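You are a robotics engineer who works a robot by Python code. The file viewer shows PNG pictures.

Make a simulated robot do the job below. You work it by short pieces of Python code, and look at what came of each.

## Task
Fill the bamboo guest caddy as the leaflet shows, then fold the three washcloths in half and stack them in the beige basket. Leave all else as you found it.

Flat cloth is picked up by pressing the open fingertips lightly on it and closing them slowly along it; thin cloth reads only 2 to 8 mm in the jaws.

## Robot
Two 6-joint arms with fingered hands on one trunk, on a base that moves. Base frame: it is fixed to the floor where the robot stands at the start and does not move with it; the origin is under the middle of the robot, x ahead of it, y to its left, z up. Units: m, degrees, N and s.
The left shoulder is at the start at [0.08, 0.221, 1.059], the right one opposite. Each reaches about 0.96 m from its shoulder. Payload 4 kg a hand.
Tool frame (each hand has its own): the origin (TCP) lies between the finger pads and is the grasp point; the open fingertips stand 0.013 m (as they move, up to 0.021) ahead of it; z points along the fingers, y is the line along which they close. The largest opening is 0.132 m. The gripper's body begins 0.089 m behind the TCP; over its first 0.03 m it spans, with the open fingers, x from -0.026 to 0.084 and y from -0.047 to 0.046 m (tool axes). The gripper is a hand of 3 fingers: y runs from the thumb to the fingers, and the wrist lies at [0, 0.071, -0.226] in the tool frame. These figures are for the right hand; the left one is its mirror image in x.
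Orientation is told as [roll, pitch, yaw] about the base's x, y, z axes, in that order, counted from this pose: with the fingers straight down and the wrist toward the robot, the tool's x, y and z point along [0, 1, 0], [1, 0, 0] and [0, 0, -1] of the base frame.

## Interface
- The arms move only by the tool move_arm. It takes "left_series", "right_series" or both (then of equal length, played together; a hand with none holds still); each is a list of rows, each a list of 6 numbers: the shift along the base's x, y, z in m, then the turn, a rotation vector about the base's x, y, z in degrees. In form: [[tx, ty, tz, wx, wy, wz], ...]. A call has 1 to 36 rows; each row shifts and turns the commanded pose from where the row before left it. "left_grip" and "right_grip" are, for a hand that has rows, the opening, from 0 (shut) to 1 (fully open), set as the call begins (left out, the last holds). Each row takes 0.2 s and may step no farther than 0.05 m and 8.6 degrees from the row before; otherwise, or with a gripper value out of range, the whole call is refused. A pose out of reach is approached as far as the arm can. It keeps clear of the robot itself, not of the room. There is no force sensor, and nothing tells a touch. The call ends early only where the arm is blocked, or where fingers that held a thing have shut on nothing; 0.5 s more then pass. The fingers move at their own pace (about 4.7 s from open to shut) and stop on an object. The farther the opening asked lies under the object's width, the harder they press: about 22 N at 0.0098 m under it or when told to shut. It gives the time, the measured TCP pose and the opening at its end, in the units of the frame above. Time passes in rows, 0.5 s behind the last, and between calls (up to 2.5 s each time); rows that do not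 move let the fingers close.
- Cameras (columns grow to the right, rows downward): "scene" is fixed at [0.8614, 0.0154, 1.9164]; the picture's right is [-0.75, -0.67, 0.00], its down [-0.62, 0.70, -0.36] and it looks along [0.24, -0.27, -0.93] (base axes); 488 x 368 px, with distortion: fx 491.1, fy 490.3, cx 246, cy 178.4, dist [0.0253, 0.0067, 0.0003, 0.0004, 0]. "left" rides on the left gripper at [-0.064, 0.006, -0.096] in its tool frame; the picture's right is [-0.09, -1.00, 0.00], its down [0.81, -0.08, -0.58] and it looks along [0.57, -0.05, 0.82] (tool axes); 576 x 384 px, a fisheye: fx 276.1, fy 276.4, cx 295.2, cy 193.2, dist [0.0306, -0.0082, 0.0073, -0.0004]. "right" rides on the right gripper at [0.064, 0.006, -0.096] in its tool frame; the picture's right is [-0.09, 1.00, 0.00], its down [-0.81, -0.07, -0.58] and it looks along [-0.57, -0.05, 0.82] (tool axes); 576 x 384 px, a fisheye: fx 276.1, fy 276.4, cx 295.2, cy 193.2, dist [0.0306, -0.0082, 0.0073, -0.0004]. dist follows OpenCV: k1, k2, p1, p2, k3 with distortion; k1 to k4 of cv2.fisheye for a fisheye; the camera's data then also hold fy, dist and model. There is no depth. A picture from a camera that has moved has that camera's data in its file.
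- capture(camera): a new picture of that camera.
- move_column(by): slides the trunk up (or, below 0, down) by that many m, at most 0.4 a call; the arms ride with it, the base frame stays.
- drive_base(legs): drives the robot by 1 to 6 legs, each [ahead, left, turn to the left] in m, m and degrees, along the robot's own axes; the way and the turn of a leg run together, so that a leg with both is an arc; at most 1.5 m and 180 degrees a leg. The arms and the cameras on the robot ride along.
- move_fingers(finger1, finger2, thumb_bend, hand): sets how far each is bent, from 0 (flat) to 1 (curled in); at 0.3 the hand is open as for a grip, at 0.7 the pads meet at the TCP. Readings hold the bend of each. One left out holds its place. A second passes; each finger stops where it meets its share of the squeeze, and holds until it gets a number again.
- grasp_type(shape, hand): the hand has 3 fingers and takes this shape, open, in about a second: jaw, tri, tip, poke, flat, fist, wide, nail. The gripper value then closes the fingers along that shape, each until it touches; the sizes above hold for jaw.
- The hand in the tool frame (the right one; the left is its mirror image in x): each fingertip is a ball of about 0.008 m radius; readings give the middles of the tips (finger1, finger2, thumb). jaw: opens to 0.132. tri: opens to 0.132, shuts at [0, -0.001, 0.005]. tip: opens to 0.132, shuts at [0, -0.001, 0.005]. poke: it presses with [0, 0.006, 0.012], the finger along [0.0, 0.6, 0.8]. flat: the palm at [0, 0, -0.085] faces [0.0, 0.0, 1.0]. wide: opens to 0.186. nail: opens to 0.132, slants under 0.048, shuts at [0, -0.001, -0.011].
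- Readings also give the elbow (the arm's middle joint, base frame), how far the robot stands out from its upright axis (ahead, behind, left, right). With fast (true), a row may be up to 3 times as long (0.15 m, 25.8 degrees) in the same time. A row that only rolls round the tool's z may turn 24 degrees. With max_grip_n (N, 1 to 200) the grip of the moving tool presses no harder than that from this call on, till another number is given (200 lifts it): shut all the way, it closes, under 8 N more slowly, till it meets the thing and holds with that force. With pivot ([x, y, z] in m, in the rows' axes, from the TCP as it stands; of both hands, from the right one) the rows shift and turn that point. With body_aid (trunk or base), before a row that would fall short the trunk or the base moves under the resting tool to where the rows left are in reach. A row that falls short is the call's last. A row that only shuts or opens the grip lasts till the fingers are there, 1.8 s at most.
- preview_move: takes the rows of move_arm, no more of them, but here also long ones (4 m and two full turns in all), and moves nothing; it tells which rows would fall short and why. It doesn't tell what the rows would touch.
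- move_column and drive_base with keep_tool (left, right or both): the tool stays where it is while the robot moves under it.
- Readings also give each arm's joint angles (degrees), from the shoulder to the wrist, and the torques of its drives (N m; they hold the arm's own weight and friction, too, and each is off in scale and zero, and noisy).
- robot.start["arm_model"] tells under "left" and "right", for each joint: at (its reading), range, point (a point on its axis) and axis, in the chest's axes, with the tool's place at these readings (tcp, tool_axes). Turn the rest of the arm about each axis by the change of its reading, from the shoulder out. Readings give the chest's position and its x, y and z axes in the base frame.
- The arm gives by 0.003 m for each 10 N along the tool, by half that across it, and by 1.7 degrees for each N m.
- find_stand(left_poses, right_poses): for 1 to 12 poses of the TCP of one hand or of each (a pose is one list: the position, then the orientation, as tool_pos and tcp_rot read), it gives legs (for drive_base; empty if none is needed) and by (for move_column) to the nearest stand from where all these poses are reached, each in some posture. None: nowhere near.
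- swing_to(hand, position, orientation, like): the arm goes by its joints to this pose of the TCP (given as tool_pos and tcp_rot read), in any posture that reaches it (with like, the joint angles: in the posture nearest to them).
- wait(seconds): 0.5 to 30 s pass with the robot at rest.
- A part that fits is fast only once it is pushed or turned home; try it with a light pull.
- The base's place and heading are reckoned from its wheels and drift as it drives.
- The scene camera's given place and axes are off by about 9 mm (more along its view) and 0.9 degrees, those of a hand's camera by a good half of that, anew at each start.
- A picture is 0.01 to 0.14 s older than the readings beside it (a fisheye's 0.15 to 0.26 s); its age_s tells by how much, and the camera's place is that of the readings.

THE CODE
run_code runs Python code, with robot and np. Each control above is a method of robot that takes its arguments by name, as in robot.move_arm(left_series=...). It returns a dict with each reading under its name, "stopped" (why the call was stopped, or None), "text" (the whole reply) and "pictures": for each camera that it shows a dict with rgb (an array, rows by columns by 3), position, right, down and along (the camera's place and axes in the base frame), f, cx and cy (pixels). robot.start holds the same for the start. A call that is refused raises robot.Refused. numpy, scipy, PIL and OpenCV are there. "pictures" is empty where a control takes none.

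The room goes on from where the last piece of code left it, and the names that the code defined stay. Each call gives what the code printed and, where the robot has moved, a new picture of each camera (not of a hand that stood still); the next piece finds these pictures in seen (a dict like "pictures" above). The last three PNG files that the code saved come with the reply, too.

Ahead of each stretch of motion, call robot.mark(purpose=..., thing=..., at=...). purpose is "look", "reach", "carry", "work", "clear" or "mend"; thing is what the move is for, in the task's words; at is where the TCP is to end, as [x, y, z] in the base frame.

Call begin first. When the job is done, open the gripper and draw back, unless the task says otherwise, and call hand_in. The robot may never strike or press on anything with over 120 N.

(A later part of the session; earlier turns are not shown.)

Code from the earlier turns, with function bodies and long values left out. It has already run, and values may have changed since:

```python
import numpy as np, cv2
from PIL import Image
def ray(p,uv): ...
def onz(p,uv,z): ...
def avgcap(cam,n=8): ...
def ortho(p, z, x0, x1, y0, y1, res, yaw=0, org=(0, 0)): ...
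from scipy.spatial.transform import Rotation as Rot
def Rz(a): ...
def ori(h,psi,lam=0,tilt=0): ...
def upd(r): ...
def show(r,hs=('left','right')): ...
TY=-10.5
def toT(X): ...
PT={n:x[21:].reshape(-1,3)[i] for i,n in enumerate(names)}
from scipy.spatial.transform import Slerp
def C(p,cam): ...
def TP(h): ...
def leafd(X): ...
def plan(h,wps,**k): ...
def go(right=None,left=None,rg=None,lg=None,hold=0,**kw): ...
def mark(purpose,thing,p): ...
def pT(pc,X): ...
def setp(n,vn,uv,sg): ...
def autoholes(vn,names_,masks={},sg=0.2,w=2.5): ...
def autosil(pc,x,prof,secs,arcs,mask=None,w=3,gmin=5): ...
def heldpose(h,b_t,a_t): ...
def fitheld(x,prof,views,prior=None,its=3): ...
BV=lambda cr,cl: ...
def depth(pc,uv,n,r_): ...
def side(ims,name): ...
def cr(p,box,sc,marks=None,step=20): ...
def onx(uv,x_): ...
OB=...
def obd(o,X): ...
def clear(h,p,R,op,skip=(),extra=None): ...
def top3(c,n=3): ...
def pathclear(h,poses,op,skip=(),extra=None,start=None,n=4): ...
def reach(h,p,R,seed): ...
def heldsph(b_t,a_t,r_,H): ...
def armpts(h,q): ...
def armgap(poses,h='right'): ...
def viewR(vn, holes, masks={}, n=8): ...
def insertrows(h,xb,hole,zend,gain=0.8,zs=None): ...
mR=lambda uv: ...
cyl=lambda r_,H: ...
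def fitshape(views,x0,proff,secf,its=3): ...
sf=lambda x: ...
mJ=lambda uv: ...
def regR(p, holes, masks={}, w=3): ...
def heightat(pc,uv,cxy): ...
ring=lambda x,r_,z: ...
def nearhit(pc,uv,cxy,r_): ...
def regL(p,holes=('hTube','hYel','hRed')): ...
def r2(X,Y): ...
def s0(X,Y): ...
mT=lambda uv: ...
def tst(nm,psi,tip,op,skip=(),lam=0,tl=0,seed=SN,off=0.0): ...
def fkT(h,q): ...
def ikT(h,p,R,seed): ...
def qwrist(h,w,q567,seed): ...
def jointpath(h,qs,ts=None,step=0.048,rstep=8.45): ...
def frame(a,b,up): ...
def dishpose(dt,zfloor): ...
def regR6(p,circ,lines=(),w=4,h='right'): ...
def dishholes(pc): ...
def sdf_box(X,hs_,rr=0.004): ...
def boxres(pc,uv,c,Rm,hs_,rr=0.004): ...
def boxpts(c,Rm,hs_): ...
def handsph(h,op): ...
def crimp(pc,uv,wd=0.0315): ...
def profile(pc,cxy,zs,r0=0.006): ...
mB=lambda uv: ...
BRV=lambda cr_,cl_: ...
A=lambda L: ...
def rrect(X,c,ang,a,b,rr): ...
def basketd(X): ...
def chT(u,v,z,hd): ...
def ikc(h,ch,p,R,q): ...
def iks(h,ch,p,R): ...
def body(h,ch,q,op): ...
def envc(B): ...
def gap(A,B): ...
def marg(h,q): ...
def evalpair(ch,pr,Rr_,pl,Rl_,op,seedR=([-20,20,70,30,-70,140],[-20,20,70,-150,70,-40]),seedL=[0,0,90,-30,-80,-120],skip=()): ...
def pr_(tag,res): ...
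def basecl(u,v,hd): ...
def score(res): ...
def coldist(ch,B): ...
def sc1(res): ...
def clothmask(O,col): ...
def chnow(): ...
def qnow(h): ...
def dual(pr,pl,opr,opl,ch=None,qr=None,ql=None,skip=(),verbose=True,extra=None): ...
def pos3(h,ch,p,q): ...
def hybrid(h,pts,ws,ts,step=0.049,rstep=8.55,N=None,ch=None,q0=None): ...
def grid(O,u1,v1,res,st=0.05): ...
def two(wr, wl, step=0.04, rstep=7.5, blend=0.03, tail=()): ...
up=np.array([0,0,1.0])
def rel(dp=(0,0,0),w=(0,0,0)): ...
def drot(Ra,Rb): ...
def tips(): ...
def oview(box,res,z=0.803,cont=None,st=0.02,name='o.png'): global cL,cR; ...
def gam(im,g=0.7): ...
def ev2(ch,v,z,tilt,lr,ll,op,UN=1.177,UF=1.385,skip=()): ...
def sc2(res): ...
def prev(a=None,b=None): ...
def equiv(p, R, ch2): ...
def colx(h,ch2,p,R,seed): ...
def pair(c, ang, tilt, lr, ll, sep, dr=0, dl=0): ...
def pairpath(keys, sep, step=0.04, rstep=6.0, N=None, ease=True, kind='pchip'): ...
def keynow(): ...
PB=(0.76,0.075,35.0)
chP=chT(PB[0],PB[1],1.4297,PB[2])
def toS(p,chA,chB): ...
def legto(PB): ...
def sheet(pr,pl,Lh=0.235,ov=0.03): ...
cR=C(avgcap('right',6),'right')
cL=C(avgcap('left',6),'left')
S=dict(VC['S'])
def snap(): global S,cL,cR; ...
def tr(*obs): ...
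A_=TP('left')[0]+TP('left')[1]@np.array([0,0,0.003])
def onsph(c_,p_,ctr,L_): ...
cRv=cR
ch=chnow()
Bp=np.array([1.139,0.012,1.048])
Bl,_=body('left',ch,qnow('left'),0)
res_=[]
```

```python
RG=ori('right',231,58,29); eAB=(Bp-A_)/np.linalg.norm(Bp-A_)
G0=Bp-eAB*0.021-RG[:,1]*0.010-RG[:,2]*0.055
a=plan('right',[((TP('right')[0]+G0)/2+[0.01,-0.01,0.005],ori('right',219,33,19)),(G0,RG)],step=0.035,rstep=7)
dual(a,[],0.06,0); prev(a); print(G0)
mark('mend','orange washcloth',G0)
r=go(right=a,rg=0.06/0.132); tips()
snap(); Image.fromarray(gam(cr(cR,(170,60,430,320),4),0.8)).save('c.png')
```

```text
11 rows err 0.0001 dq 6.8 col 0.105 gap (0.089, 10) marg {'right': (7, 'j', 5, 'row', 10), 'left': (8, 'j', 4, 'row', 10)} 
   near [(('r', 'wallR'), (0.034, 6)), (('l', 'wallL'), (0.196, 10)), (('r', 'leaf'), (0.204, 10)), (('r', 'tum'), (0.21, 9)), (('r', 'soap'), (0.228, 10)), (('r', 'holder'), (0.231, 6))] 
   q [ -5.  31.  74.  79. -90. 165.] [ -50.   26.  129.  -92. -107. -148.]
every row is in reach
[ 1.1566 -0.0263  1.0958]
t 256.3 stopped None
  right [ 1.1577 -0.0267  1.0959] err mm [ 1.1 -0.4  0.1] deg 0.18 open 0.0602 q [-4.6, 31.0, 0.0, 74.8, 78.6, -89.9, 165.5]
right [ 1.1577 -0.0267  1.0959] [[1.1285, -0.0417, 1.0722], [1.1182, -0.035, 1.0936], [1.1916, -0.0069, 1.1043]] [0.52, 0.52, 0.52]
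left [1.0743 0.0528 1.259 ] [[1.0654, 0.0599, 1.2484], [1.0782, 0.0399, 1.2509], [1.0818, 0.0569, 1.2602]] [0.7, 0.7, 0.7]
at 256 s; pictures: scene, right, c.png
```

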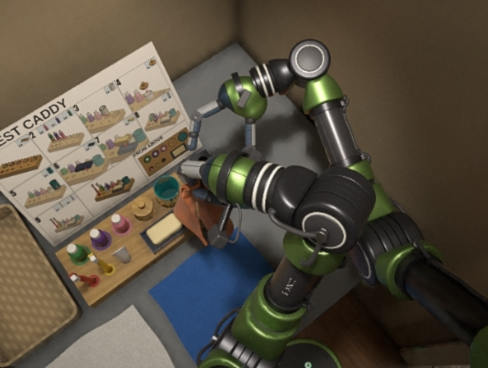

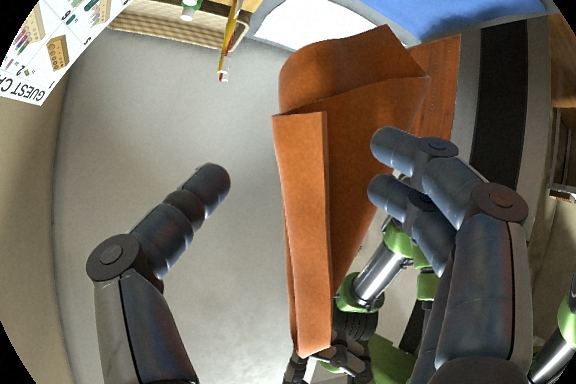

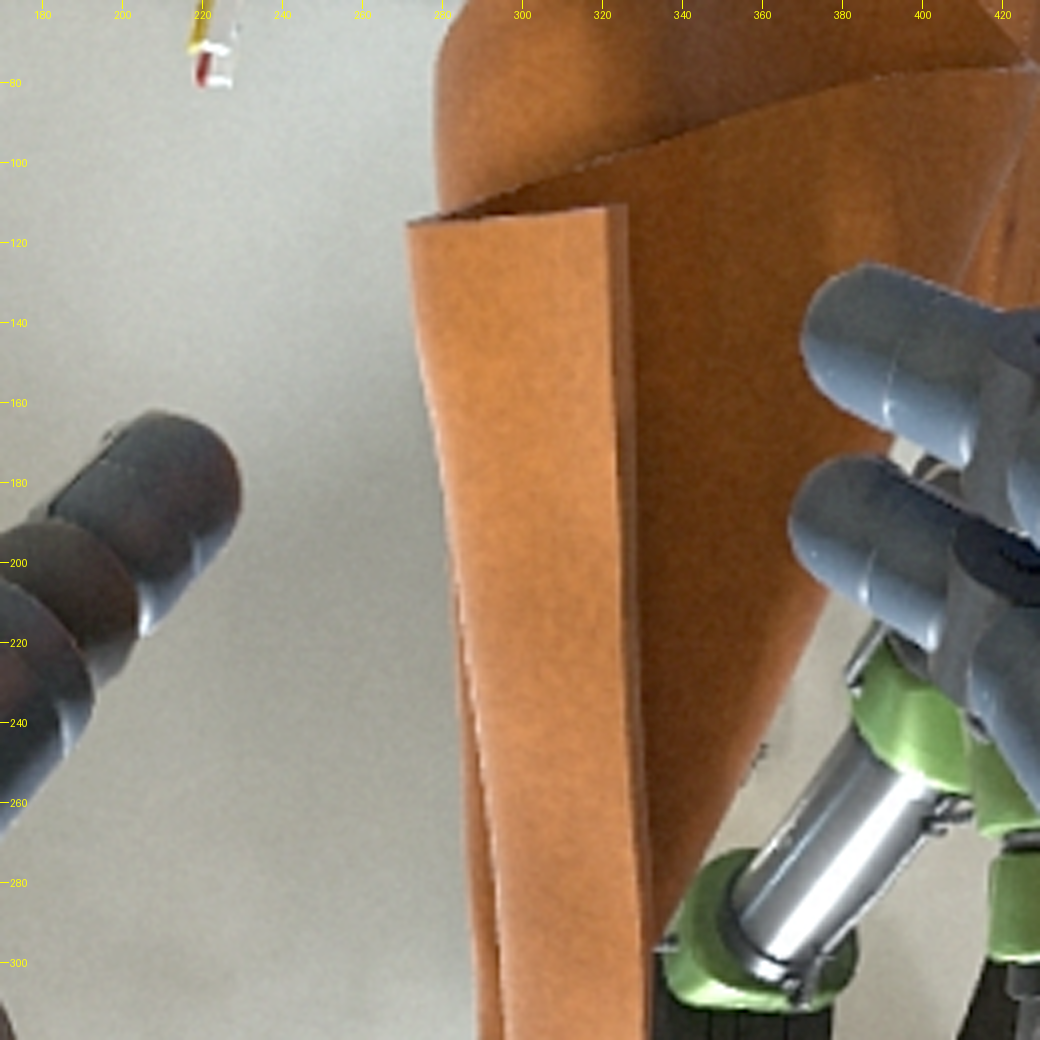

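```python
p,R=TP('right')
out={}
for nm,a_,b_ in [('B',(281,278.5),(321,111.5)),('Bin',(285,279),(326,111)),('crest',(255.5,292.5),(271.5,115.5)),('lobe2',(376,257),(428,76)),('C',(341,234),(387,25))]:
    X,e=tr((cRv,a_),(cR,b_)); out[nm]=X; print(nm,X,e,'tool',(R.T@(X-p)).round(4),'dist A',np.linalg.norm(X-A_).round(3))
# sheet's lower edge between crest and lobe 2: match by epipolar search
e1=np.array([(288,288),(300,284),(312,277),(322,270),(335,263),(350,259),(365,256.5)]); e2=np.array([(284,111),(300,106),(320,99),(345,92),(370,83),(390,78),(410,76),(428,76)])
for a_ in e1:
    best=min(((tr((cRv,a_),(cR,np.array([x,np.interp(x,e2[:,0],e2[:,1])])))) for x in np.arange(284,428,1.0)),key=lambda o:o[1][0]+100*abs(np.linalg.norm(o[0]-A_)-0.24)*0.2)
    print(a_,best,(R.T@(best[0]-p)).round(3))
```

```text
B [ 1.1448 -0.0129  1.0628] [1.7, 1.7] tool [0.0181 0.0141 0.0304] dist A 0.216
Bin [ 1.1413 -0.011   1.0615] [1.6, 1.6] tool [0.0171 0.0167 0.0336] dist A 0.216
crest [1.1606 0.0119 1.067 ] [1.9, 1.9] tool [ 0.0128 -0.0112  0.0452] dist A 0.212
lobe2 [1.0385 0.0216 0.9999] [0.8, 0.8] tool [0.016  0.1084 0.1173] dist A 0.261
C [1.0679 0.0468 0.958 ] [1.4, 1.4] tool [0.0552 0.0831 0.1501] dist A 0.299
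[288. 288.] (array([1.13  , 0.0251, 1.0493]), [0.1, 0.1]) [0.011 0.015 0.073]
[300. 284.] (array([1.1193, 0.0252, 1.0431]), [0.0, 0.0]) [0.012 0.025 0.079]
[312. 277.] (array([1.1099, 0.0189, 1.0369]), [0.1, 0.1]) [0.015 0.038 0.079]
[322. 270.] (array([1.1024, 0.0129, 1.0313]), [0.1, 0.1]) [0.019 0.048 0.078]
[335. 263.] (array([1.0916, 0.0075, 1.0248]), [0.1, 0.1]) [0.022 0.062 0.08 ]
[350. 259.] (array([1.0762, 0.0071, 1.0176]), [0.1, 0.1]) [0.021 0.077 0.087]
[365.  256.5] (array([1.0587, 0.0088, 1.0102]), [0.1, 0.1]) [0.02  0.094 0.096]
at 256 s; pictures: none, as the robot has not moved
```

```python
G1=p+R@np.array([-0.010,-0.005,0.042])
a=plan('right',[(G1,None)],step=0.016); dual(a,[],0.06,0)
mark('mend','orange washcloth',G1)
r=go(right=a); tips()
snap(); Image.fromarray(gam(cr(cR,(170,60,430,320),4),0.8)).save('c.png')
```

```text
4 rows err 0.0001 dq 1.7 col 0.104 gap (0.089, 3) marg {'right': (5, 'j', 5, 'row', 3), 'left': (8, 'j', 4, 'row', 3)} 
   near [(('r', 'wallR'), (0.05, 0)), (('r', 'tum'), (0.195, 3)), (('l', 'wallL'), (0.196, 3)), (('r', 'leaf'), (0.202, 1)), (('r', 'soap'), (0.203, 3)), (('r', 'dish'), (0.21, 3))] 
   q [ -8.  27.  79.  78. -87. 167.] [ -50.   26.  129.  -92. -107. -148.]
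t 257.6 stopped None
  right [1.1467 0.0143 1.086 ] err mm [-0.   0.1 -0.2] deg 0.10 open 0.0602 q [-8.3, 27.1, 0.0, 79.5, 77.5, -86.6, 167.0]
right [1.1467 0.0143 1.086 ] [[1.1174, -0.0007, 1.0623], [1.1072, 0.006, 1.0837], [1.1806, 0.034, 1.0944]] [0.52, 0.52, 0.52]
left [1.0744 0.0528 1.259 ] [[1.0655, 0.06, 1.2484], [1.0783, 0.0399, 1.2509], [1.0819, 0.057, 1.2602]] [0.7, 0.7, 0.7]
at 258 s; pictures: scene, right, c.png
```

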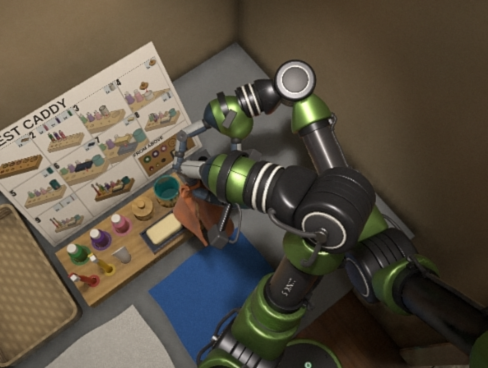

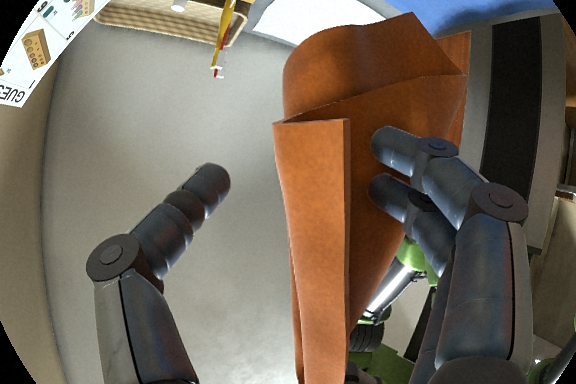

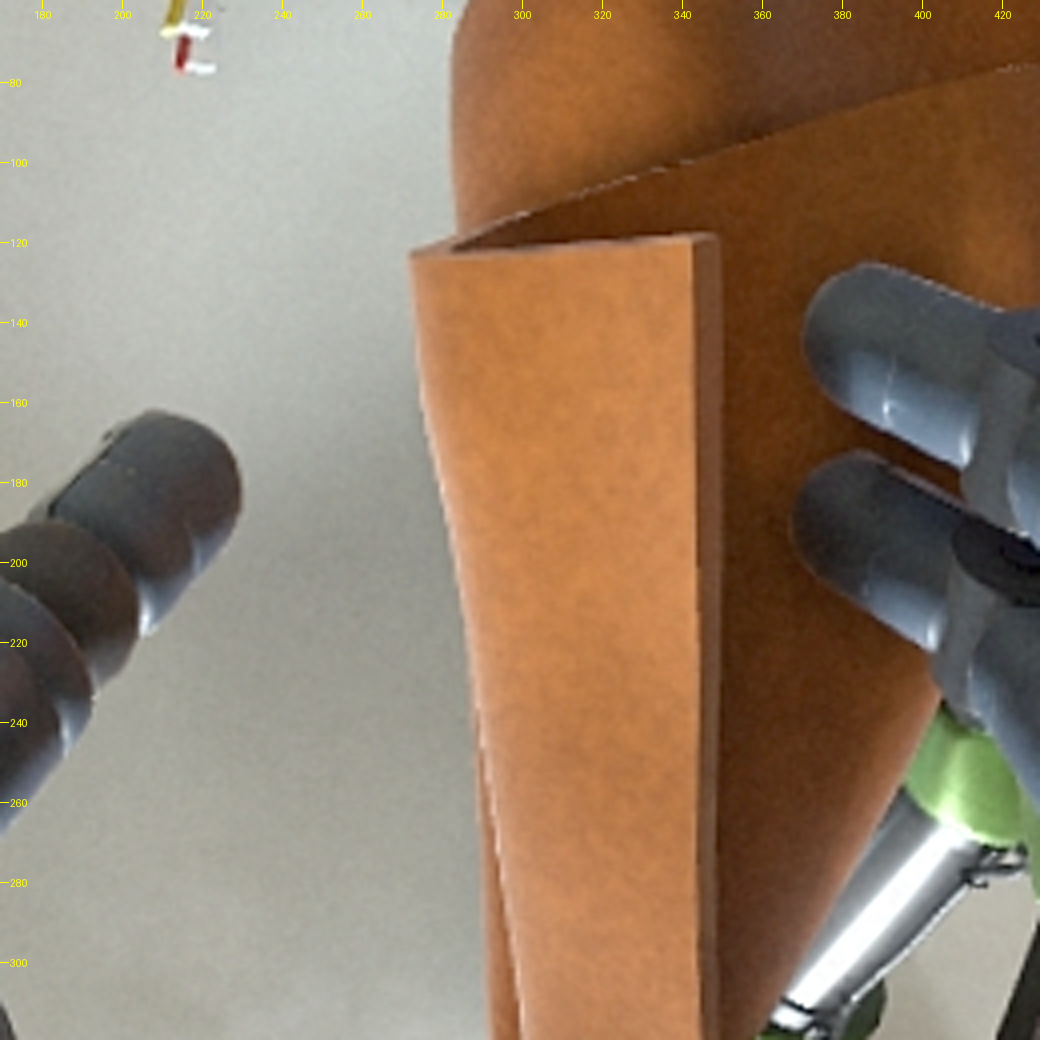

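```python
p,R=TP('right')
for nm,a_,b_ in [('B',(281,278.5),(342.5,119)),('crest',(255.5,292.5),(272,123))]:
    X,e=tr((cRv,a_),(cR,b_)); print(nm,X,e,'tool',(R.T@(X-p)).round(4))
mark('reach','orange washcloth',p)
r=go(right=[],rg=0,hold=10); tips(); print(r['right_fingertips'])
snap(); Image.fromarray(gam(cr(cR,(170,60,430,320),4),0.8)).save('c.png')
```

```text
B [ 1.1439 -0.0084  1.0605] [1.6, 1.6] tool [ 0.0281  0.0185 -0.0065]
crest [1.1602 0.0159 1.065 ] [1.7, 1.7] tool [ 0.0228 -0.007   0.0075]
t 262.0 stopped None
  right [1.1466 0.0145 1.086 ]  open 0.0 q [-8.3, 27.1, 0.0, 79.5, 77.5, -86.6, 167.0]
right [1.1466 0.0145 1.086 ] [[1.1444, 0.0142, 1.0708], [1.1365, 0.0221, 1.0918], [1.1541, 0.0222, 1.0862]] [0.71, 0.71, 0.7]
left [1.0743 0.0529 1.259 ] [[1.0653, 0.06, 1.2484], [1.0782, 0.04, 1.2509], [1.0818, 0.057, 1.2602]] [0.7, 0.7, 0.7]
[[0.0121, 0.0059, 0.0074], [-0.0116, 0.0041, 0.0064], [0.0004, -0.0098, 0.0044]]
at 262 s; pictures: scene, right, c.png
```

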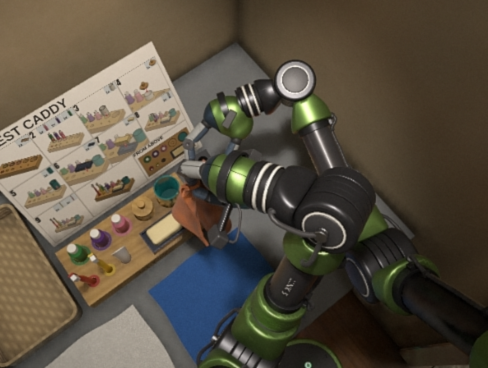

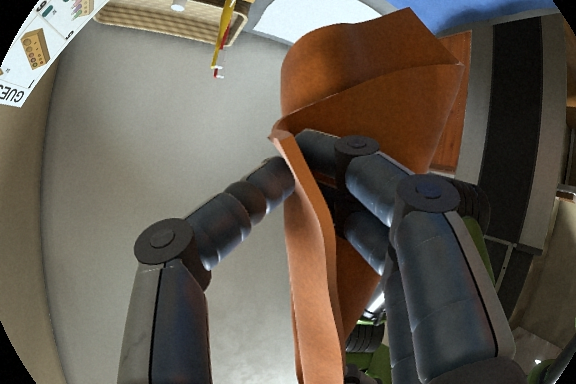

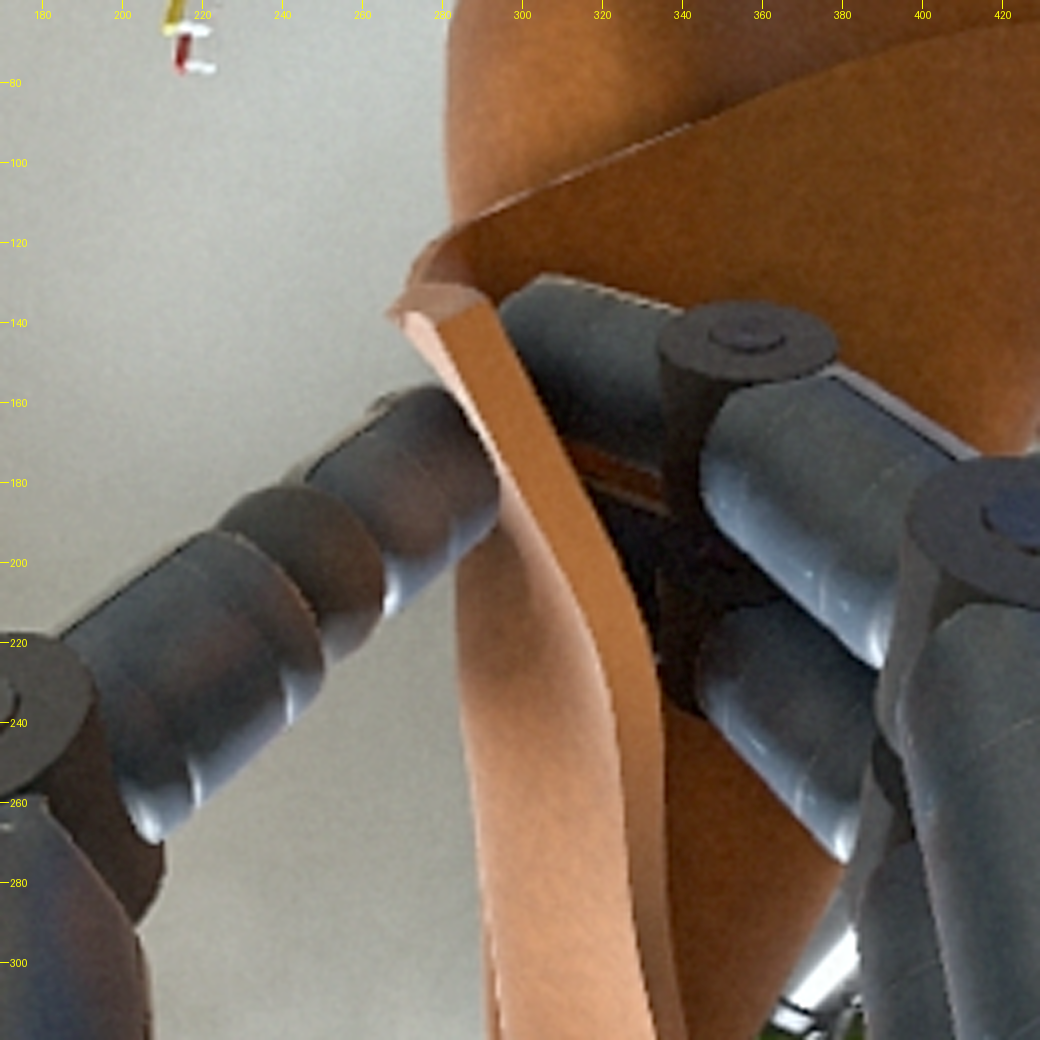

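```python
pl0,Rl0=TP('left'); pr0,Rr0=TP('right'); d0=pr0-pl0; ang1=-61.5
e1=np.array([np.cos(np.radians(ang1)),np.sin(np.radians(ang1)),0]); R1c=ori('right',ang1-90,-3,35)
sl=Slerp([0,0.5,1],Rot.from_matrix(np.array([Rr0,ori('right',224,27,35),R1c]))); a=[]; N=13
u0=d0/np.linalg.norm(d0); om=np.arccos(u0@e1)
w=np.ones(N); w[0]=w[-1]=0.3; w[1]=w[-2]=0.7
for s_ in np.cumsum(w)/w.sum():
    dr=(np.sin((1-s_)*om)*u0+np.sin(s_*om)*e1)/np.sin(om); rad=np.interp(s_,[0,0.15,0.8,1],[np.linalg.norm(d0),0.184,0.184,0.187])
    a.append((pl0+dr*rad,sl(s_).as_matrix()))
dual(a,[],0,0); prev(a)
mark('carry','orange washcloth',a[-1][0])
r=go(right=a); tips()
```

```text
13 rows err 0.0001 dq 4.6 col 0.104 gap (0.071, 12) marg {'right': (6, 'j', 5, 'row', 0), 'left': (8, 'j', 4, 'row', 12)} 
   near [(('r', 'wallR'), (0.046, 5)), (('r', 'tum'), (0.192, 0)), (('l', 'wallL'), (0.196, 12)), (('r', 'leaf'), (0.206, 0)), (('r', 'soap'), (0.208, 0)), (('r', 'dish'), (0.217, 0))] 
   q [ -5.  28. 125.  44. -86. 158.] [ -50.   26.  129.  -92. -107. -148.]
every row is in reach
t 268.0 stopped None
  right [ 1.1632 -0.1121  1.2586] err mm [-0.3 -0.6 -0.4] deg 0.47 open 0.0 q [-4.4, 27.7, 0.0, 125.6, 44.1, -85.8, 158.3]
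right [ 1.1632 -0.1121  1.2586] [[1.1686, -0.1234, 1.2497], [1.1572, -0.1022, 1.2523], [1.1726, -0.1074, 1.2606]] [0.71, 0.72, 0.7]
left [1.0743 0.0528 1.2591] [[1.0654, 0.0599, 1.2485], [1.0772, 0.04, 1.2524], [1.0818, 0.0569, 1.2603]] [0.7, 0.7, 0.7]
at 268 s; pictures: scene, right
```

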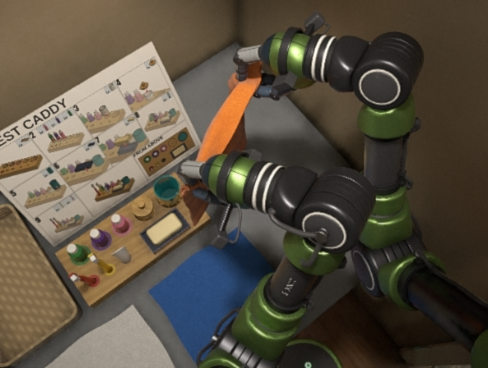

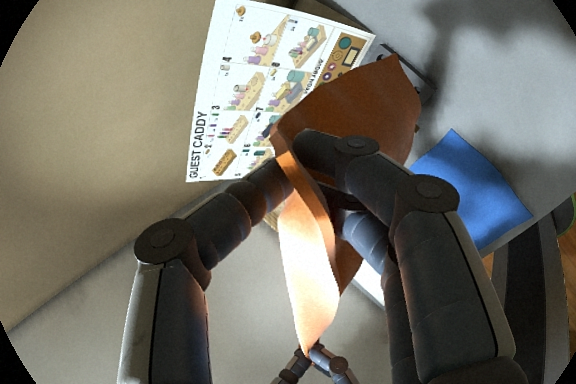

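```python
snap(); snap()
side([gam(cr(cR,(230,30,450,384),3),0.7),gam(cr(cL,(130,30,350,384),3),0.8)],'c.png')
Image.fromarray(gam(cr(S,(150,30,310,250),5,step=10),0.8)).save('l.png')
```

```text
at 270 s; pictures: c.png, l.png
```

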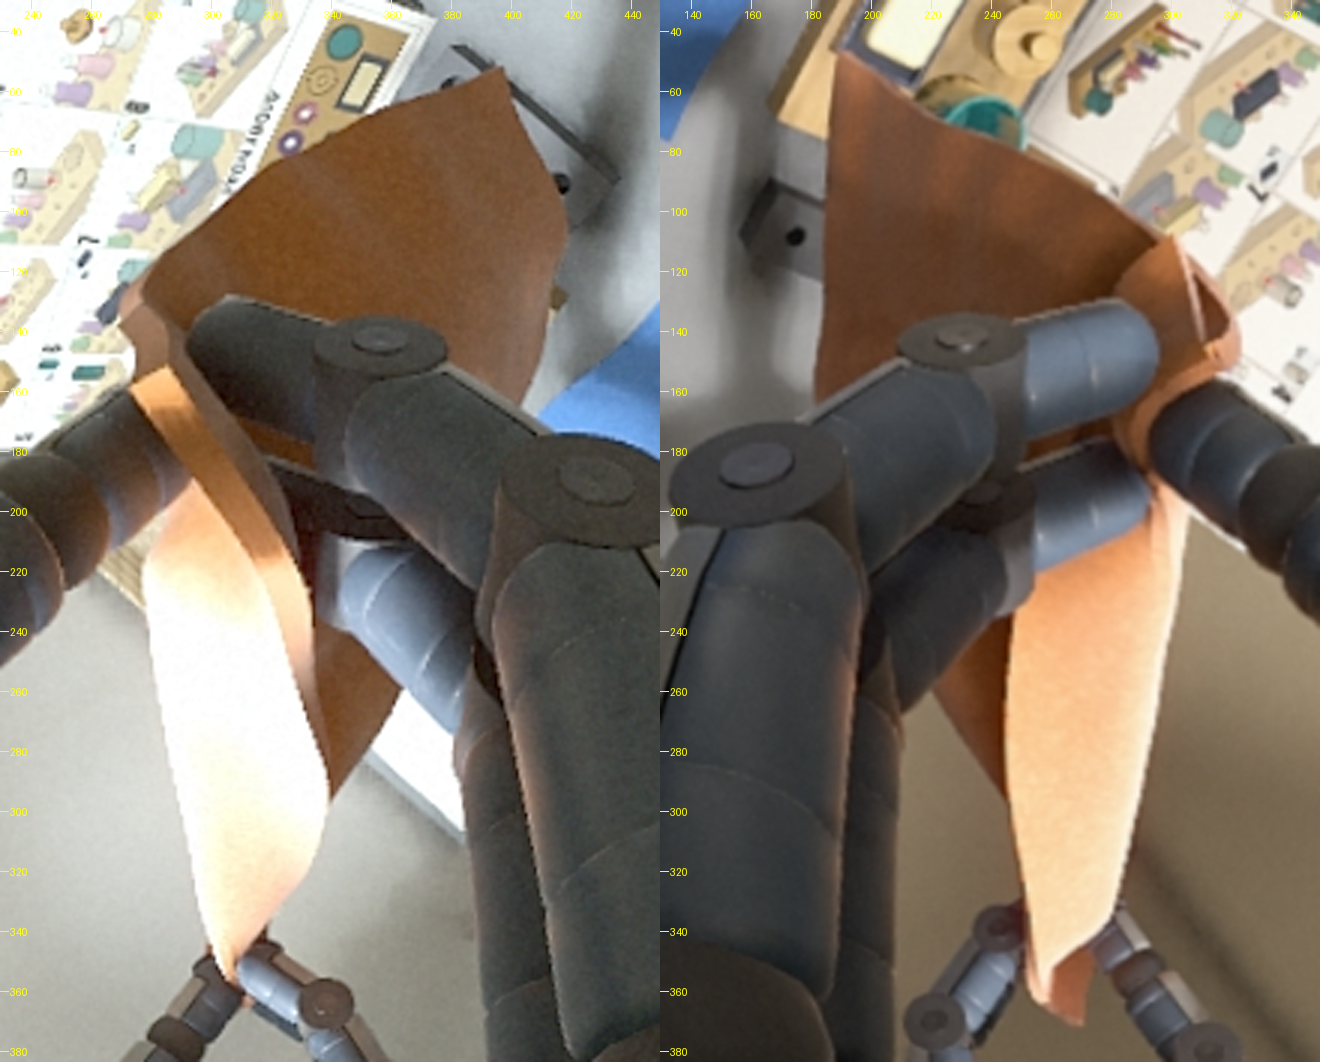

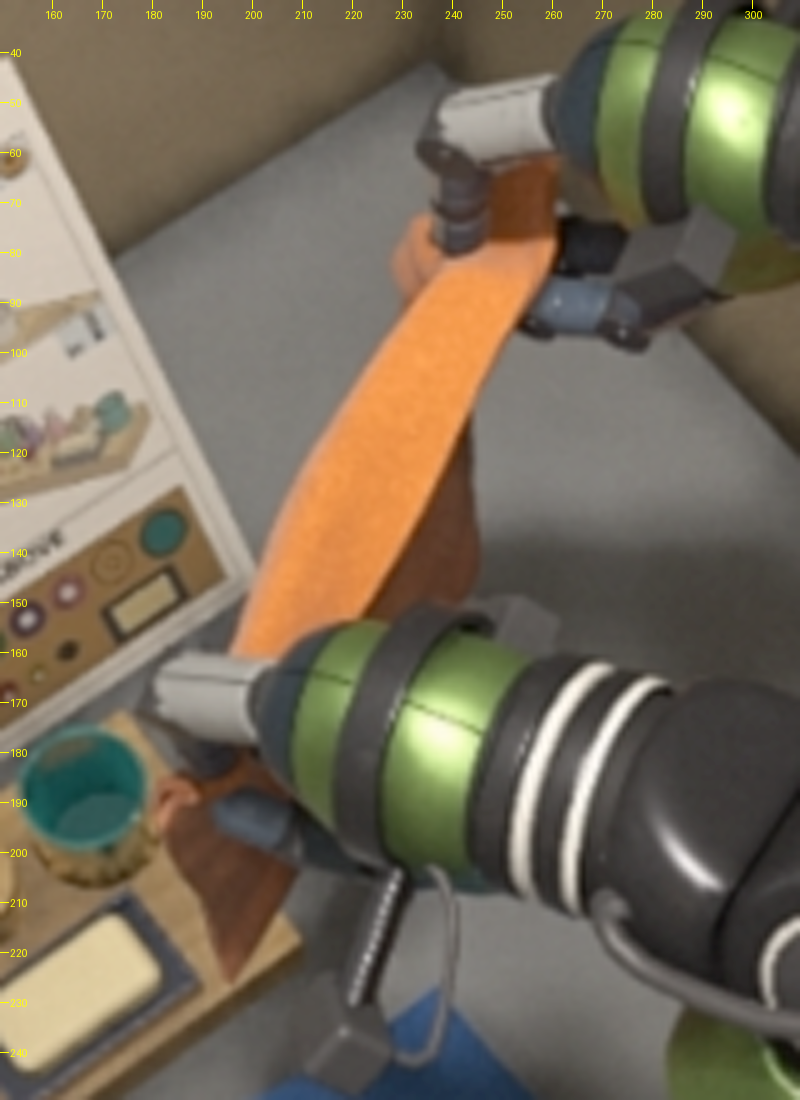

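```python
D_,e=tr((cL,(189,47)),(S,(196,226))); print(D_,e, onsph(cR,(397,52),TP('right')[0],0.236))
leg,path=legto(PB); print(leg)
if D_[2]>1.01:
    mark('carry','orange washcloth',toS(TP('right')[0],chnow(),chP))
    r=upd(robot.drive_base(legs=[leg])); show(r); tips(); c_=chnow(); print(c_[0],np.degrees(np.arctan2(c_[1][1,0],c_[1][0,0])))
```

```text
[1.0948 0.0687 1.0003] [0.6, 0.6] ([array([ 1.114, -0.217,  1.464]), array([ 1.203, -0.129,  1.027])], 0.05181)
[0.1248, -0.105, 57.56]
at 270 s; pictures: none, as the robot has not moved
```

```python
print(onsph(cL,(189,47),A_,0.228))
mark('carry','orange washcloth',toS(TP('right')[0],chnow(),chP))
r=upd(robot.drive_base(legs=[leg])); show(r); tips(); c_=chnow(); print(c_[0],np.degrees(np.arctan2(c_[1][1,0],c_[1][0,0])))
```

```text
([array([0.949, 0.09 , 1.443]), array([1.086, 0.07 , 1.029])], 0.04748)
t 273.0 stopped None
left [1.1331, 0.2026, 1.2594] [7.3, 35.0, -98.6] open 0.0 q [-50.0, 25.8, 0.0, 129.3, -92.1, -107.2, -148.0]
right [1.3158, 0.1615, 1.2595] [3.7, 35.0, -100.6] open 0.0 q [-4.6, 27.7, 0.0, 125.8, 43.8, -85.8, 158.1]
base [0.7535, -0.0601, 26.4] chest [0.7592, -0.0599, 1.4297] out [0.62, 0.29, 0.32, 0.3]
right [1.2643 0.3986 1.2595] [[1.2769, 0.3975, 1.2507], [1.2522, 0.3994, 1.2533], [1.264, 0.4083, 1.2622]] [0.71, 0.72, 0.7]
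left [1.0772 0.4057 1.2594] [[1.0661, 0.4023, 1.249], [1.0904, 0.4017, 1.2509], [1.0778, 0.4128, 1.2597]] [0.7, 0.7, 0.7]
[0.7574 0.0795 1.4297] 36.83956919649457
at 273 s; pictures: scene, right, left
```

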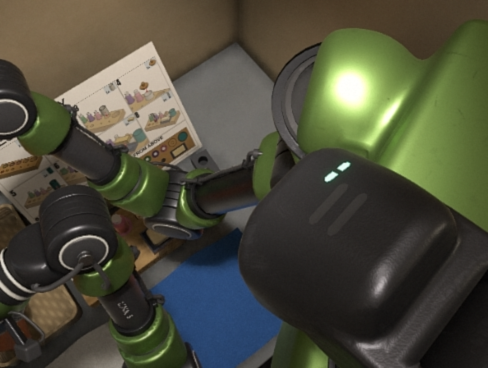

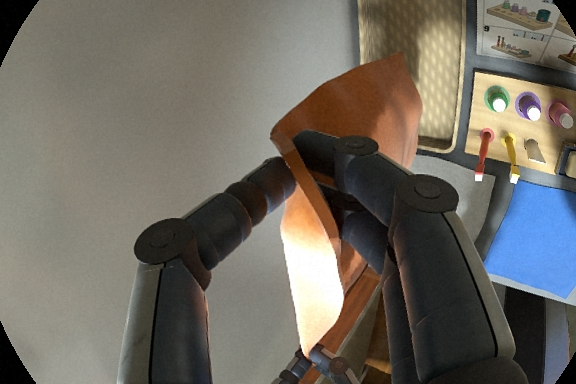

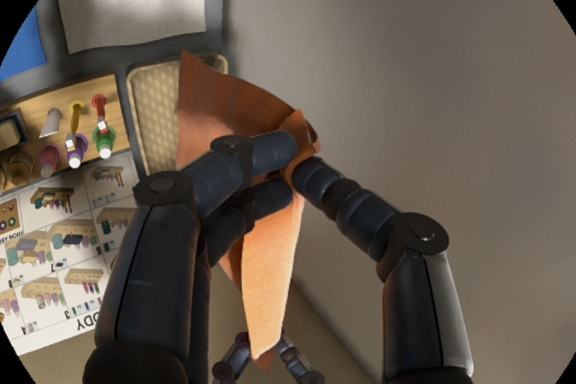

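```python
snap(); snap(); cR=C(avgcap('right',4),'right'); cL=C(avgcap('left',4),'left')
print({k:np.round(v,4).tolist() for k,v in PT.items()})
side([gam(cr(cR,(345,0,576,230),3.5),0.8)],'r.png'); side([gam(cr(cL,(0,0,250,220),3.5),0.8)],'l.png')
box=(1.02,1.48,0.10,0.56); res=0.0008
ims=[]
for c_ in(cR,cL):
    O=ortho(c_,0.8545,*box,res,TY).copy()
    x0,x1=(box[3]-0.534)/res,(box[3]-0.350)/res; y0,y1=(box[1]-1.442)/res,(box[1]-1.134)/res
    cv2.rectangle(O,(int(x0),int(y0)),(int(x1),int(y1)),(255,0,0),1); ims.append(grid(O,box[1],box[3],res,0.05))
side(ims,'o.png')
```

```text
{'bl_farleft': [1.0936, 0.2222, 0.8051], 'bl_farright': [1.0854, -0.0254, 0.8044], 'bl_nearleft': [0.8427, 0.2295, 0.8043], 'bl_nearright': [0.8372, -0.0166, 0.8039], 'cBL': [1.2795, 0.3325, 0.8385], 'cBR': [1.2768, 0.0143, 0.8385], 'cFL': [1.1372, 0.3345, 0.8385], 'cFLb': [1.1379, 0.334, 0.7994], 'cFR': [1.1343, 0.0154, 0.8385], 'dh1': [1.2217, -0.1456, 0.808], 'dh2': [1.2806, -0.1385, 0.8081], 'dishFL': [1.2969, -0.1084, 0.817], 'dishFR': [1.3027, -0.1634, 0.8175], 'dishNL': [1.1982, -0.1203, 0.8163], 'dishNR': [1.2057, -0.1749, 0.8175], 'greentop': [1.3619, -0.254, 0.8912], 'hGreen': [1.2421, 0.2912, 0.8383], 'hJar': [1.2404, 0.124, 0.8385], 'hPink': [1.2409, 0.1837, 0.8385], 'hPur': [1.2415, 0.2373, 0.8384], 'hRed': [1.1764, 0.2989, 0.8388], 'hTube': [1.1757, 0.2173, 0.8386], 'hTum': [1.2357, 0.0574, 0.8386], 'hYel': [1.1761, 0.2591, 0.8388], 'holdNL': [1.1579, -0.026, 0.8325], 'holdNR': [1.1544, -0.0692, 0.8319], 'jartop': [1.2316, -0.2196, 0.856], 'knob': [1.1682, -0.2305, 0.8255], 'leafBR': [1.3045, -0.0857, 0.8039], 'leafTL': [1.4521, 0.3315, 1.0616], 'leafTR': [1.4554, -0.0861, 1.0614], 'or_farleft': [1.0886, -0.0659, 0.805], 'or_nearleft': [0.8406, -0.0579, 0.8041], 'peg1': [1.1702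, 0.1443, 0.8419], 'peg2': [1.1693, 0.085, 0.8422], 'pinktop': [1.3103, -0.2371, 0.8905], 'purpletop': [1.1733, -0.3007, 0.8926], 'tumtop': [1.2405, -0.2979, 0.8803], 'wh_farright': [1.0903, 0.2627, 0.8063], 'wh_nearright': [0.8383, 0.2702, 0.8043]}
at 276 s; pictures: r.png, l.png, o.png
```

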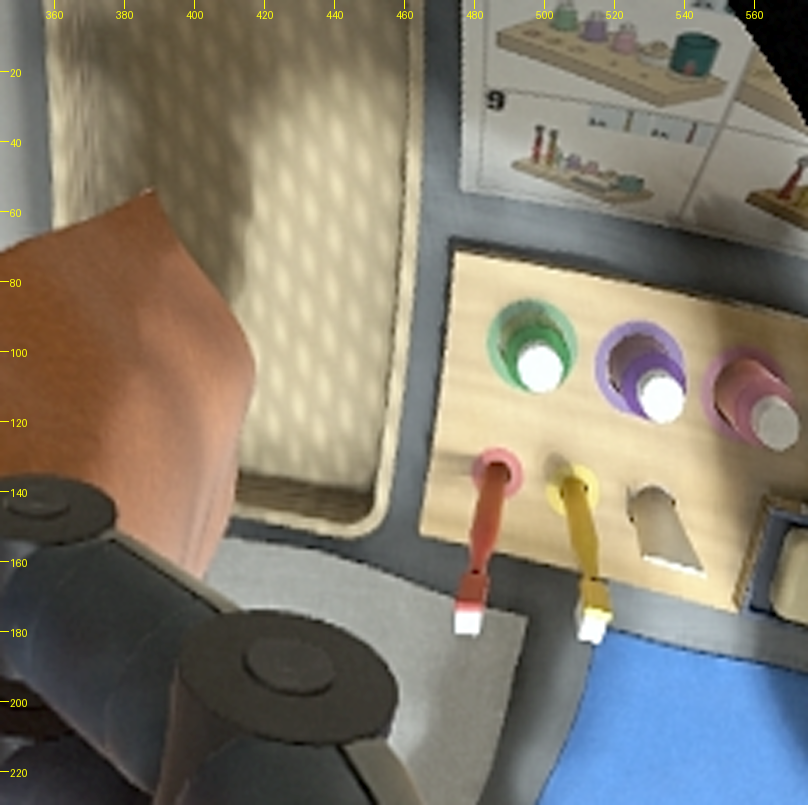

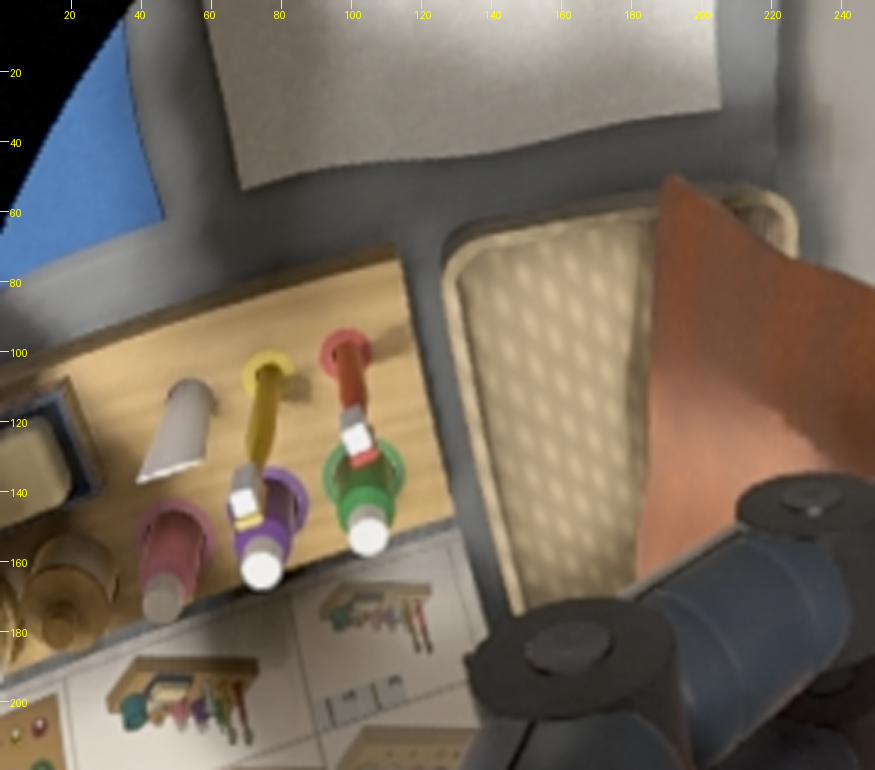

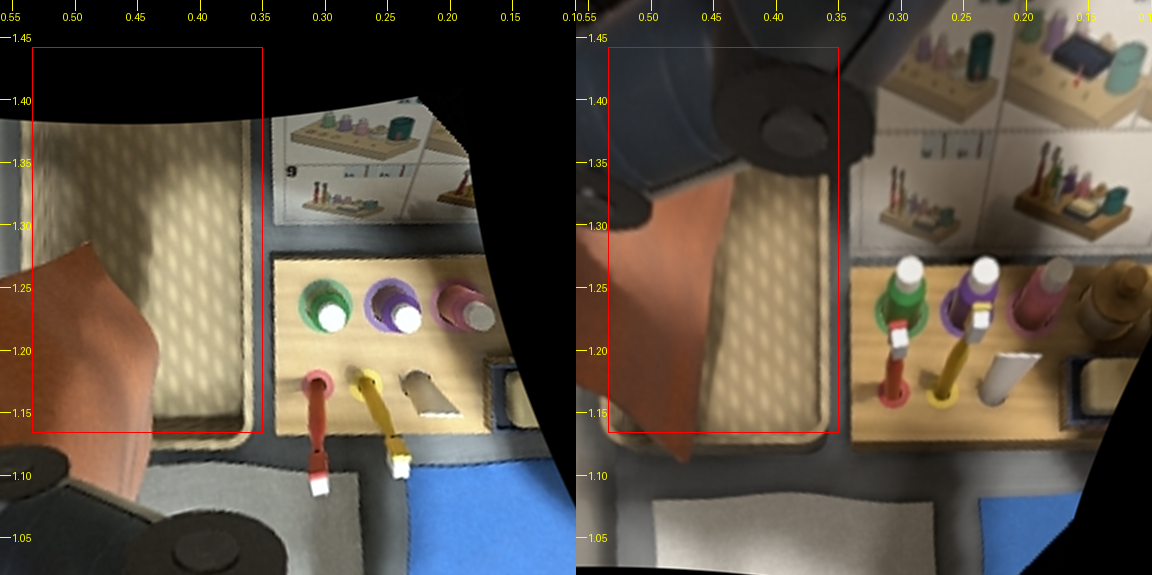

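```python
from scipy.optimize import least_squares
obs=[(cR,'cBL',(474.3,71.3)),(cR,'cFL',(464.3,152)),(cR,'hGreen',(496.5,98.3)),(cR,'hPur',(527.3,104.5)),(cR,'hRed',(486.5,134.7)),(cR,'hYel',(508,139.3)),(cR,'wh_farright',(495.3,176)),
     (cL,'cFL',(113,73.3)),(cL,'cBL',(129,146.7)),(cL,'hRed',(98.5,100.3)),(cL,'hYel',(76.3,106.5)),(cL,'hGreen',(103.5,135.7)),(cL,'wh_farright',(68.7,53.5)),(cL,'bl_farleft',(46.5,62))]
for c_,k,p_ in obs:
    X=toT(onz(c_,np.array(p_,float),PT[k][2]))[0]; print('R' if c_ is cR else 'L',k,((X-PT[k])*1000).round(1))
def mp(x,X): return (np.array(X)-[1.2,0.35,0])@Rz(x[2]).T+[1.2+x[0],0.35+x[1],0]
s_=least_squares(lambda x: np.concatenate([(toT(onz(c_,np.array(p_,float),PT[k][2]))[0]-mp(x,PT[k]))[:2] for c_,k,p_ in obs]),[0,0,0]); print(s_.x,np.abs(s_.fun).max())
DR=np.array([s_.x[0],s_.x[1],0]); DTH=s_.x[2]
print('rim R',[toT(onz(cR,np.array(p_,float),0.8545))[0].round(4).tolist() for p_ in [(465.5,10),(463,80),(457,135),(430,151),(357.5,10),(359.5,60)]])
print('rim L',[toT(onz(cL,np.array(p_,float),0.8545))[0].round(4).tolist() for p_ in [(126.5,85),(134,130),(145,172),(160,63),(185,58.5),(227,65),(212,54)]])
print('white far-left',toT(onz(cL,np.array((205.3,30.7)),0.805)),'table edge',[toT(onz(cL,np.array(p_,float),0.7995))[0].round(4).tolist() for p_ in [(221.5,10),(221.5,40)]])
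print('brush heads',tr((cR,(478,177.5)),(cL,(101,124.5))),tr((cR,(513.5,179)),(cL,(69.5,143))))
```

```text
R cBL [-8.5  9.1  0. ]
R cFL [-11.    4.9   0. ]
R hGreen [-9.1  7.6  0. ]
R hPur [-7.6  7.4  0. ]
R hRed [-9.3  6.6 -0. ]
R hYel [-8.2  6.8 -0. ]
R wh_farright [-9.9  5.1  0. ]
L cFL [-6.5  4.2 -0. ]
L cBL [-4.5  7.1  0. ]
L hRed [-5.8  6.5  0. ]
L hYel [-5.7  6.   0. ]
L hGreen [-3.9  7.   0. ]
L wh_farright [-4.8  5.   0. ]
L bl_farleft [-4.4  4.3  0. ]
[-0.0082  0.0066  0.9983] 0.0034042214661531567
rim R [[1.3682, 0.3602, 0.8545], [1.2556, 0.3587, 0.8545], [1.1603, 0.3574, 0.8545], [1.1201, 0.4018, 0.8545], [1.365, 0.5433, 0.8545], [1.2731, 0.5434, 0.8545]]
rim L [[1.1515, 0.3578, 0.8545], [1.2362, 0.356, 0.8545], [1.3307, 0.3576, 0.8545], [1.1256, 0.4184, 0.8545], [1.1248, 0.462, 0.8545], [1.1472, 0.5401, 0.8545], [1.1231, 0.5111, 0.8545]]
white far-left [[1.0876 0.5148 0.805 ]] table edge [[1.0497, 0.5482, 0.7995], [1.1098, 0.5498, 0.7995]]
brush heads (array([1.1528, 0.3137, 0.9856]), [0.2, 0.2]) (array([1.1638, 0.2671, 0.9864]), [0.2, 0.2])
at 276 s; pictures: none, as the robot has not moved
```

```python
BC=np.array([1.277,0.4503]); BY=0.6
OB['rb2']=('cyl',1.168,0.304,0.014,0.986)
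def tomap(X): return (X-np.array([1.2+DR[0],0.35+DR[1],0]))@Rz(DTH)+np.array([1.2,0.35,0])
def basketd(X):
    Y=(np.c_[X[:,:2]-BC,np.zeros(len(X))]@Rz(BY))[:,:2]; q_=np.abs(Y)-np.array([0.154-0.02,0.092-0.02])
    sd=np.linalg.norm(np.maximum(q_,0),axis=1)+np.minimum(q_.max(1),0)-0.02
    dw=np.abs(sd+0.004)-0.004; dz=X[:,2]-0.856
    return np.where(dz>0,np.hypot(np.maximum(dw,0),dz),dw)
def envc(B):
    X=tomap(B[:,:3]); r_=B[:,3]; out={k:(obd(o,X)-r_).min() for k,o in OB.items() if k!='basket'}
    out['basket']=(basketd(B[:,:3])-r_).min(); m=X[:,0]>0.5
    out['wallR']=(X[m,1]-r_[m]).min()+0.345; out['wallL']=0.543-(X[m,1]+r_[m]).max(); out['leaf']=(leafd(X)-r_).min(); out['back']=1.497-(X[:,0]+r_).max()
    return out
for c_,ps in((cR,[(388,53),(405,80),(417,103),(413,125),(410,160)]),(cL,[(191,50),(187,90),(184,130),(181,160)])):
    print([toT(onz(c_,np.array(p_,float),1.03))[0][:2].round(3).tolist() for p_ in ps])
k0=keynow(); print(np.round(k0,3)); SEP=0.189
UCc=1.277
keysA=[k0,[1.245,0.395,1.20,0,32,-4,6,0,0,SEP],[UCc,0.39,1.12,0.6,27,-4,6,0,0,SEP],[UCc,0.388,1.06,0.6,25,-4,6,0,0,SEP]]
a,b=pairpath(keysA,SEP,step=0.028); qr_,ql_=dual(a,b,0,0); prev(a,b)
print('sheet',min(min(envc(sheet(x[0]+[0,0.015,0],y[0]+[0,0.015,0])).items(),key=lambda kv:kv[1])[::-1] for x,y in zip(a,b)))
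keysB=[keysA[-1],[UCc,0.385,1.042,0.6,25,-4,6,0,0,SEP],[UCc,0.425,1.015,0.6,25,-4,6,0,0,SEP],[UCc,0.504,0.922,0.6,27,-4,6,0,0,SEP]]
a2,b2=pairpath(keysB,SEP,step=0.016); qr2,ql2=dual(a2,b2,0,0,qr=qr_,ql=ql_)
for tl in (0,-5,-10):
    keysC=[keysB[-1],[UCc,0.475,0.905,0.6,15,-4,6,0,0,SEP],[UCc,0.435,0.868,0.6,2+tl/2,-4,6,0,0,SEP],[UCc,0.417,0.833,0.6,tl,-4,6,0,0,SEP]]
    a3,b3=pairpath(keysC,SEP,step=0.016); dual(a3,b3,0.015,0.015,qr=qr2,ql=ql2)
```

```text
[[1.3, 0.435], [1.271, 0.415], [1.246, 0.4], [1.22, 0.402], [1.176, 0.402]]
[[1.072, 0.426], [1.118, 0.419], [1.168, 0.411], [1.209, 0.402]]
[ 1.171  0.402  1.259 -2.178 35.138 -3.03   5.974 -0.046 -0.124  0.187]
11 rows err 0.0002 dq 4.8 col 0.110 gap (0.015, 10) marg {'right': (15, 'j', 5, 'row', 0), 'left': (5, 'j', 4, 'row', 4)} 
   near [(('r', 'back'), (0.039, 7)), (('r', 'leaf'), (0.047, 10)), (('l', 'rb2'), (0.072, 10)), (('l', 'yb2'), (0.1, 10)), (('l', 'wallL'), (0.118, 0)), (('r', 'wallL'), (0.128, 0))] 
   q [  2.  23.  97.  50. -75. 129.] [ -46.   21.   99.  -71. -108. -109.]
every row is in reach
sheet (np.float64(0.013004684611301647), 'basket')
14 rows err 0.0002 dq 4.1 col 0.154 gap (0.011, 2) marg {'right': (40, 'j', 4, 'row', 0), 'left': (7, 'j', 4, 'row', 0)} 
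   near [(('l', 'wallL'), (0.017, 13)), (('r', 'wallL'), (0.019, 13)), (('r', 'leaf'), (0.034, 13)), (('r', 'back'), (0.037, 13)), (('l', 'rb2'), (0.05, 13)), (('r', 'basket'), (0.059, 13))] 
   q [ -7.  31.  59.  59. -50. 107.] [-33.  16.  82. -66. -88. -93.]
11 rows err 0.0001 dq 6.1 col 0.167 gap (0.024, 0) marg {'right': (48, 'j', 5, 'row', 6), 'left': (26, 'j', 4, 'row', 2)} 
   near [(('r', 'basket'), (0.004, 10)), (('l', 'basket'), (0.004, 10)), (('l', 'wallL'), (0.017, 0)), (('r', 'wallL'), (0.018, 0)), (('l', 'rb2'), (0.019, 10)), (('r', 'table'), (0.02, 10))] 
   q [ -8.  32.  51.  31. -56. 121.] [-32.  15.  78. -39. -85. -92.]
10 rows err 0.0001 dq 6.7 col 0.167 gap (0.024, 0) marg {'right': (45, 'j', 2, 'row', 9), 'left': (26, 'j', 4, 'row', 2)} 
   near [(('r', 'basket'), (0.008, 9)), (('l', 'basket'), (0.008, 9)), (('l', 'wallL'), (0.017, 0)), (('r', 'wallL'), (0.018, 0)), (('r', 'table'), (0.019, 9)), (('l', 'table'), (0.019, 9))] 
   q [ -9.  35.  47.  26. -56. 125.] [-29.  15.  79. -34. -84. -94.]
10 rows err 0.0001 dq 6.9 col 0.167 gap (0.024, 0) marg {'right': (39, 'j', 2, 'row', 9), 'left': (26, 'j', 4, 'row', 2)} 
   near [(('r', 'basket'), (0.011, 9)), (('l', 'basket'), (0.011, 9)), (('l', 'wallL'), (0.017, 0)), (('r', 'wallL'), (0.018, 0)), (('r', 'table'), (0.018, 9)), (('l', 'table'), (0.018, 9))] 
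   q [-10.  39.  41.  21. -57. 128.] [-27.  15.  79. -29. -84. -97.]
at 276 s; pictures: scene
```

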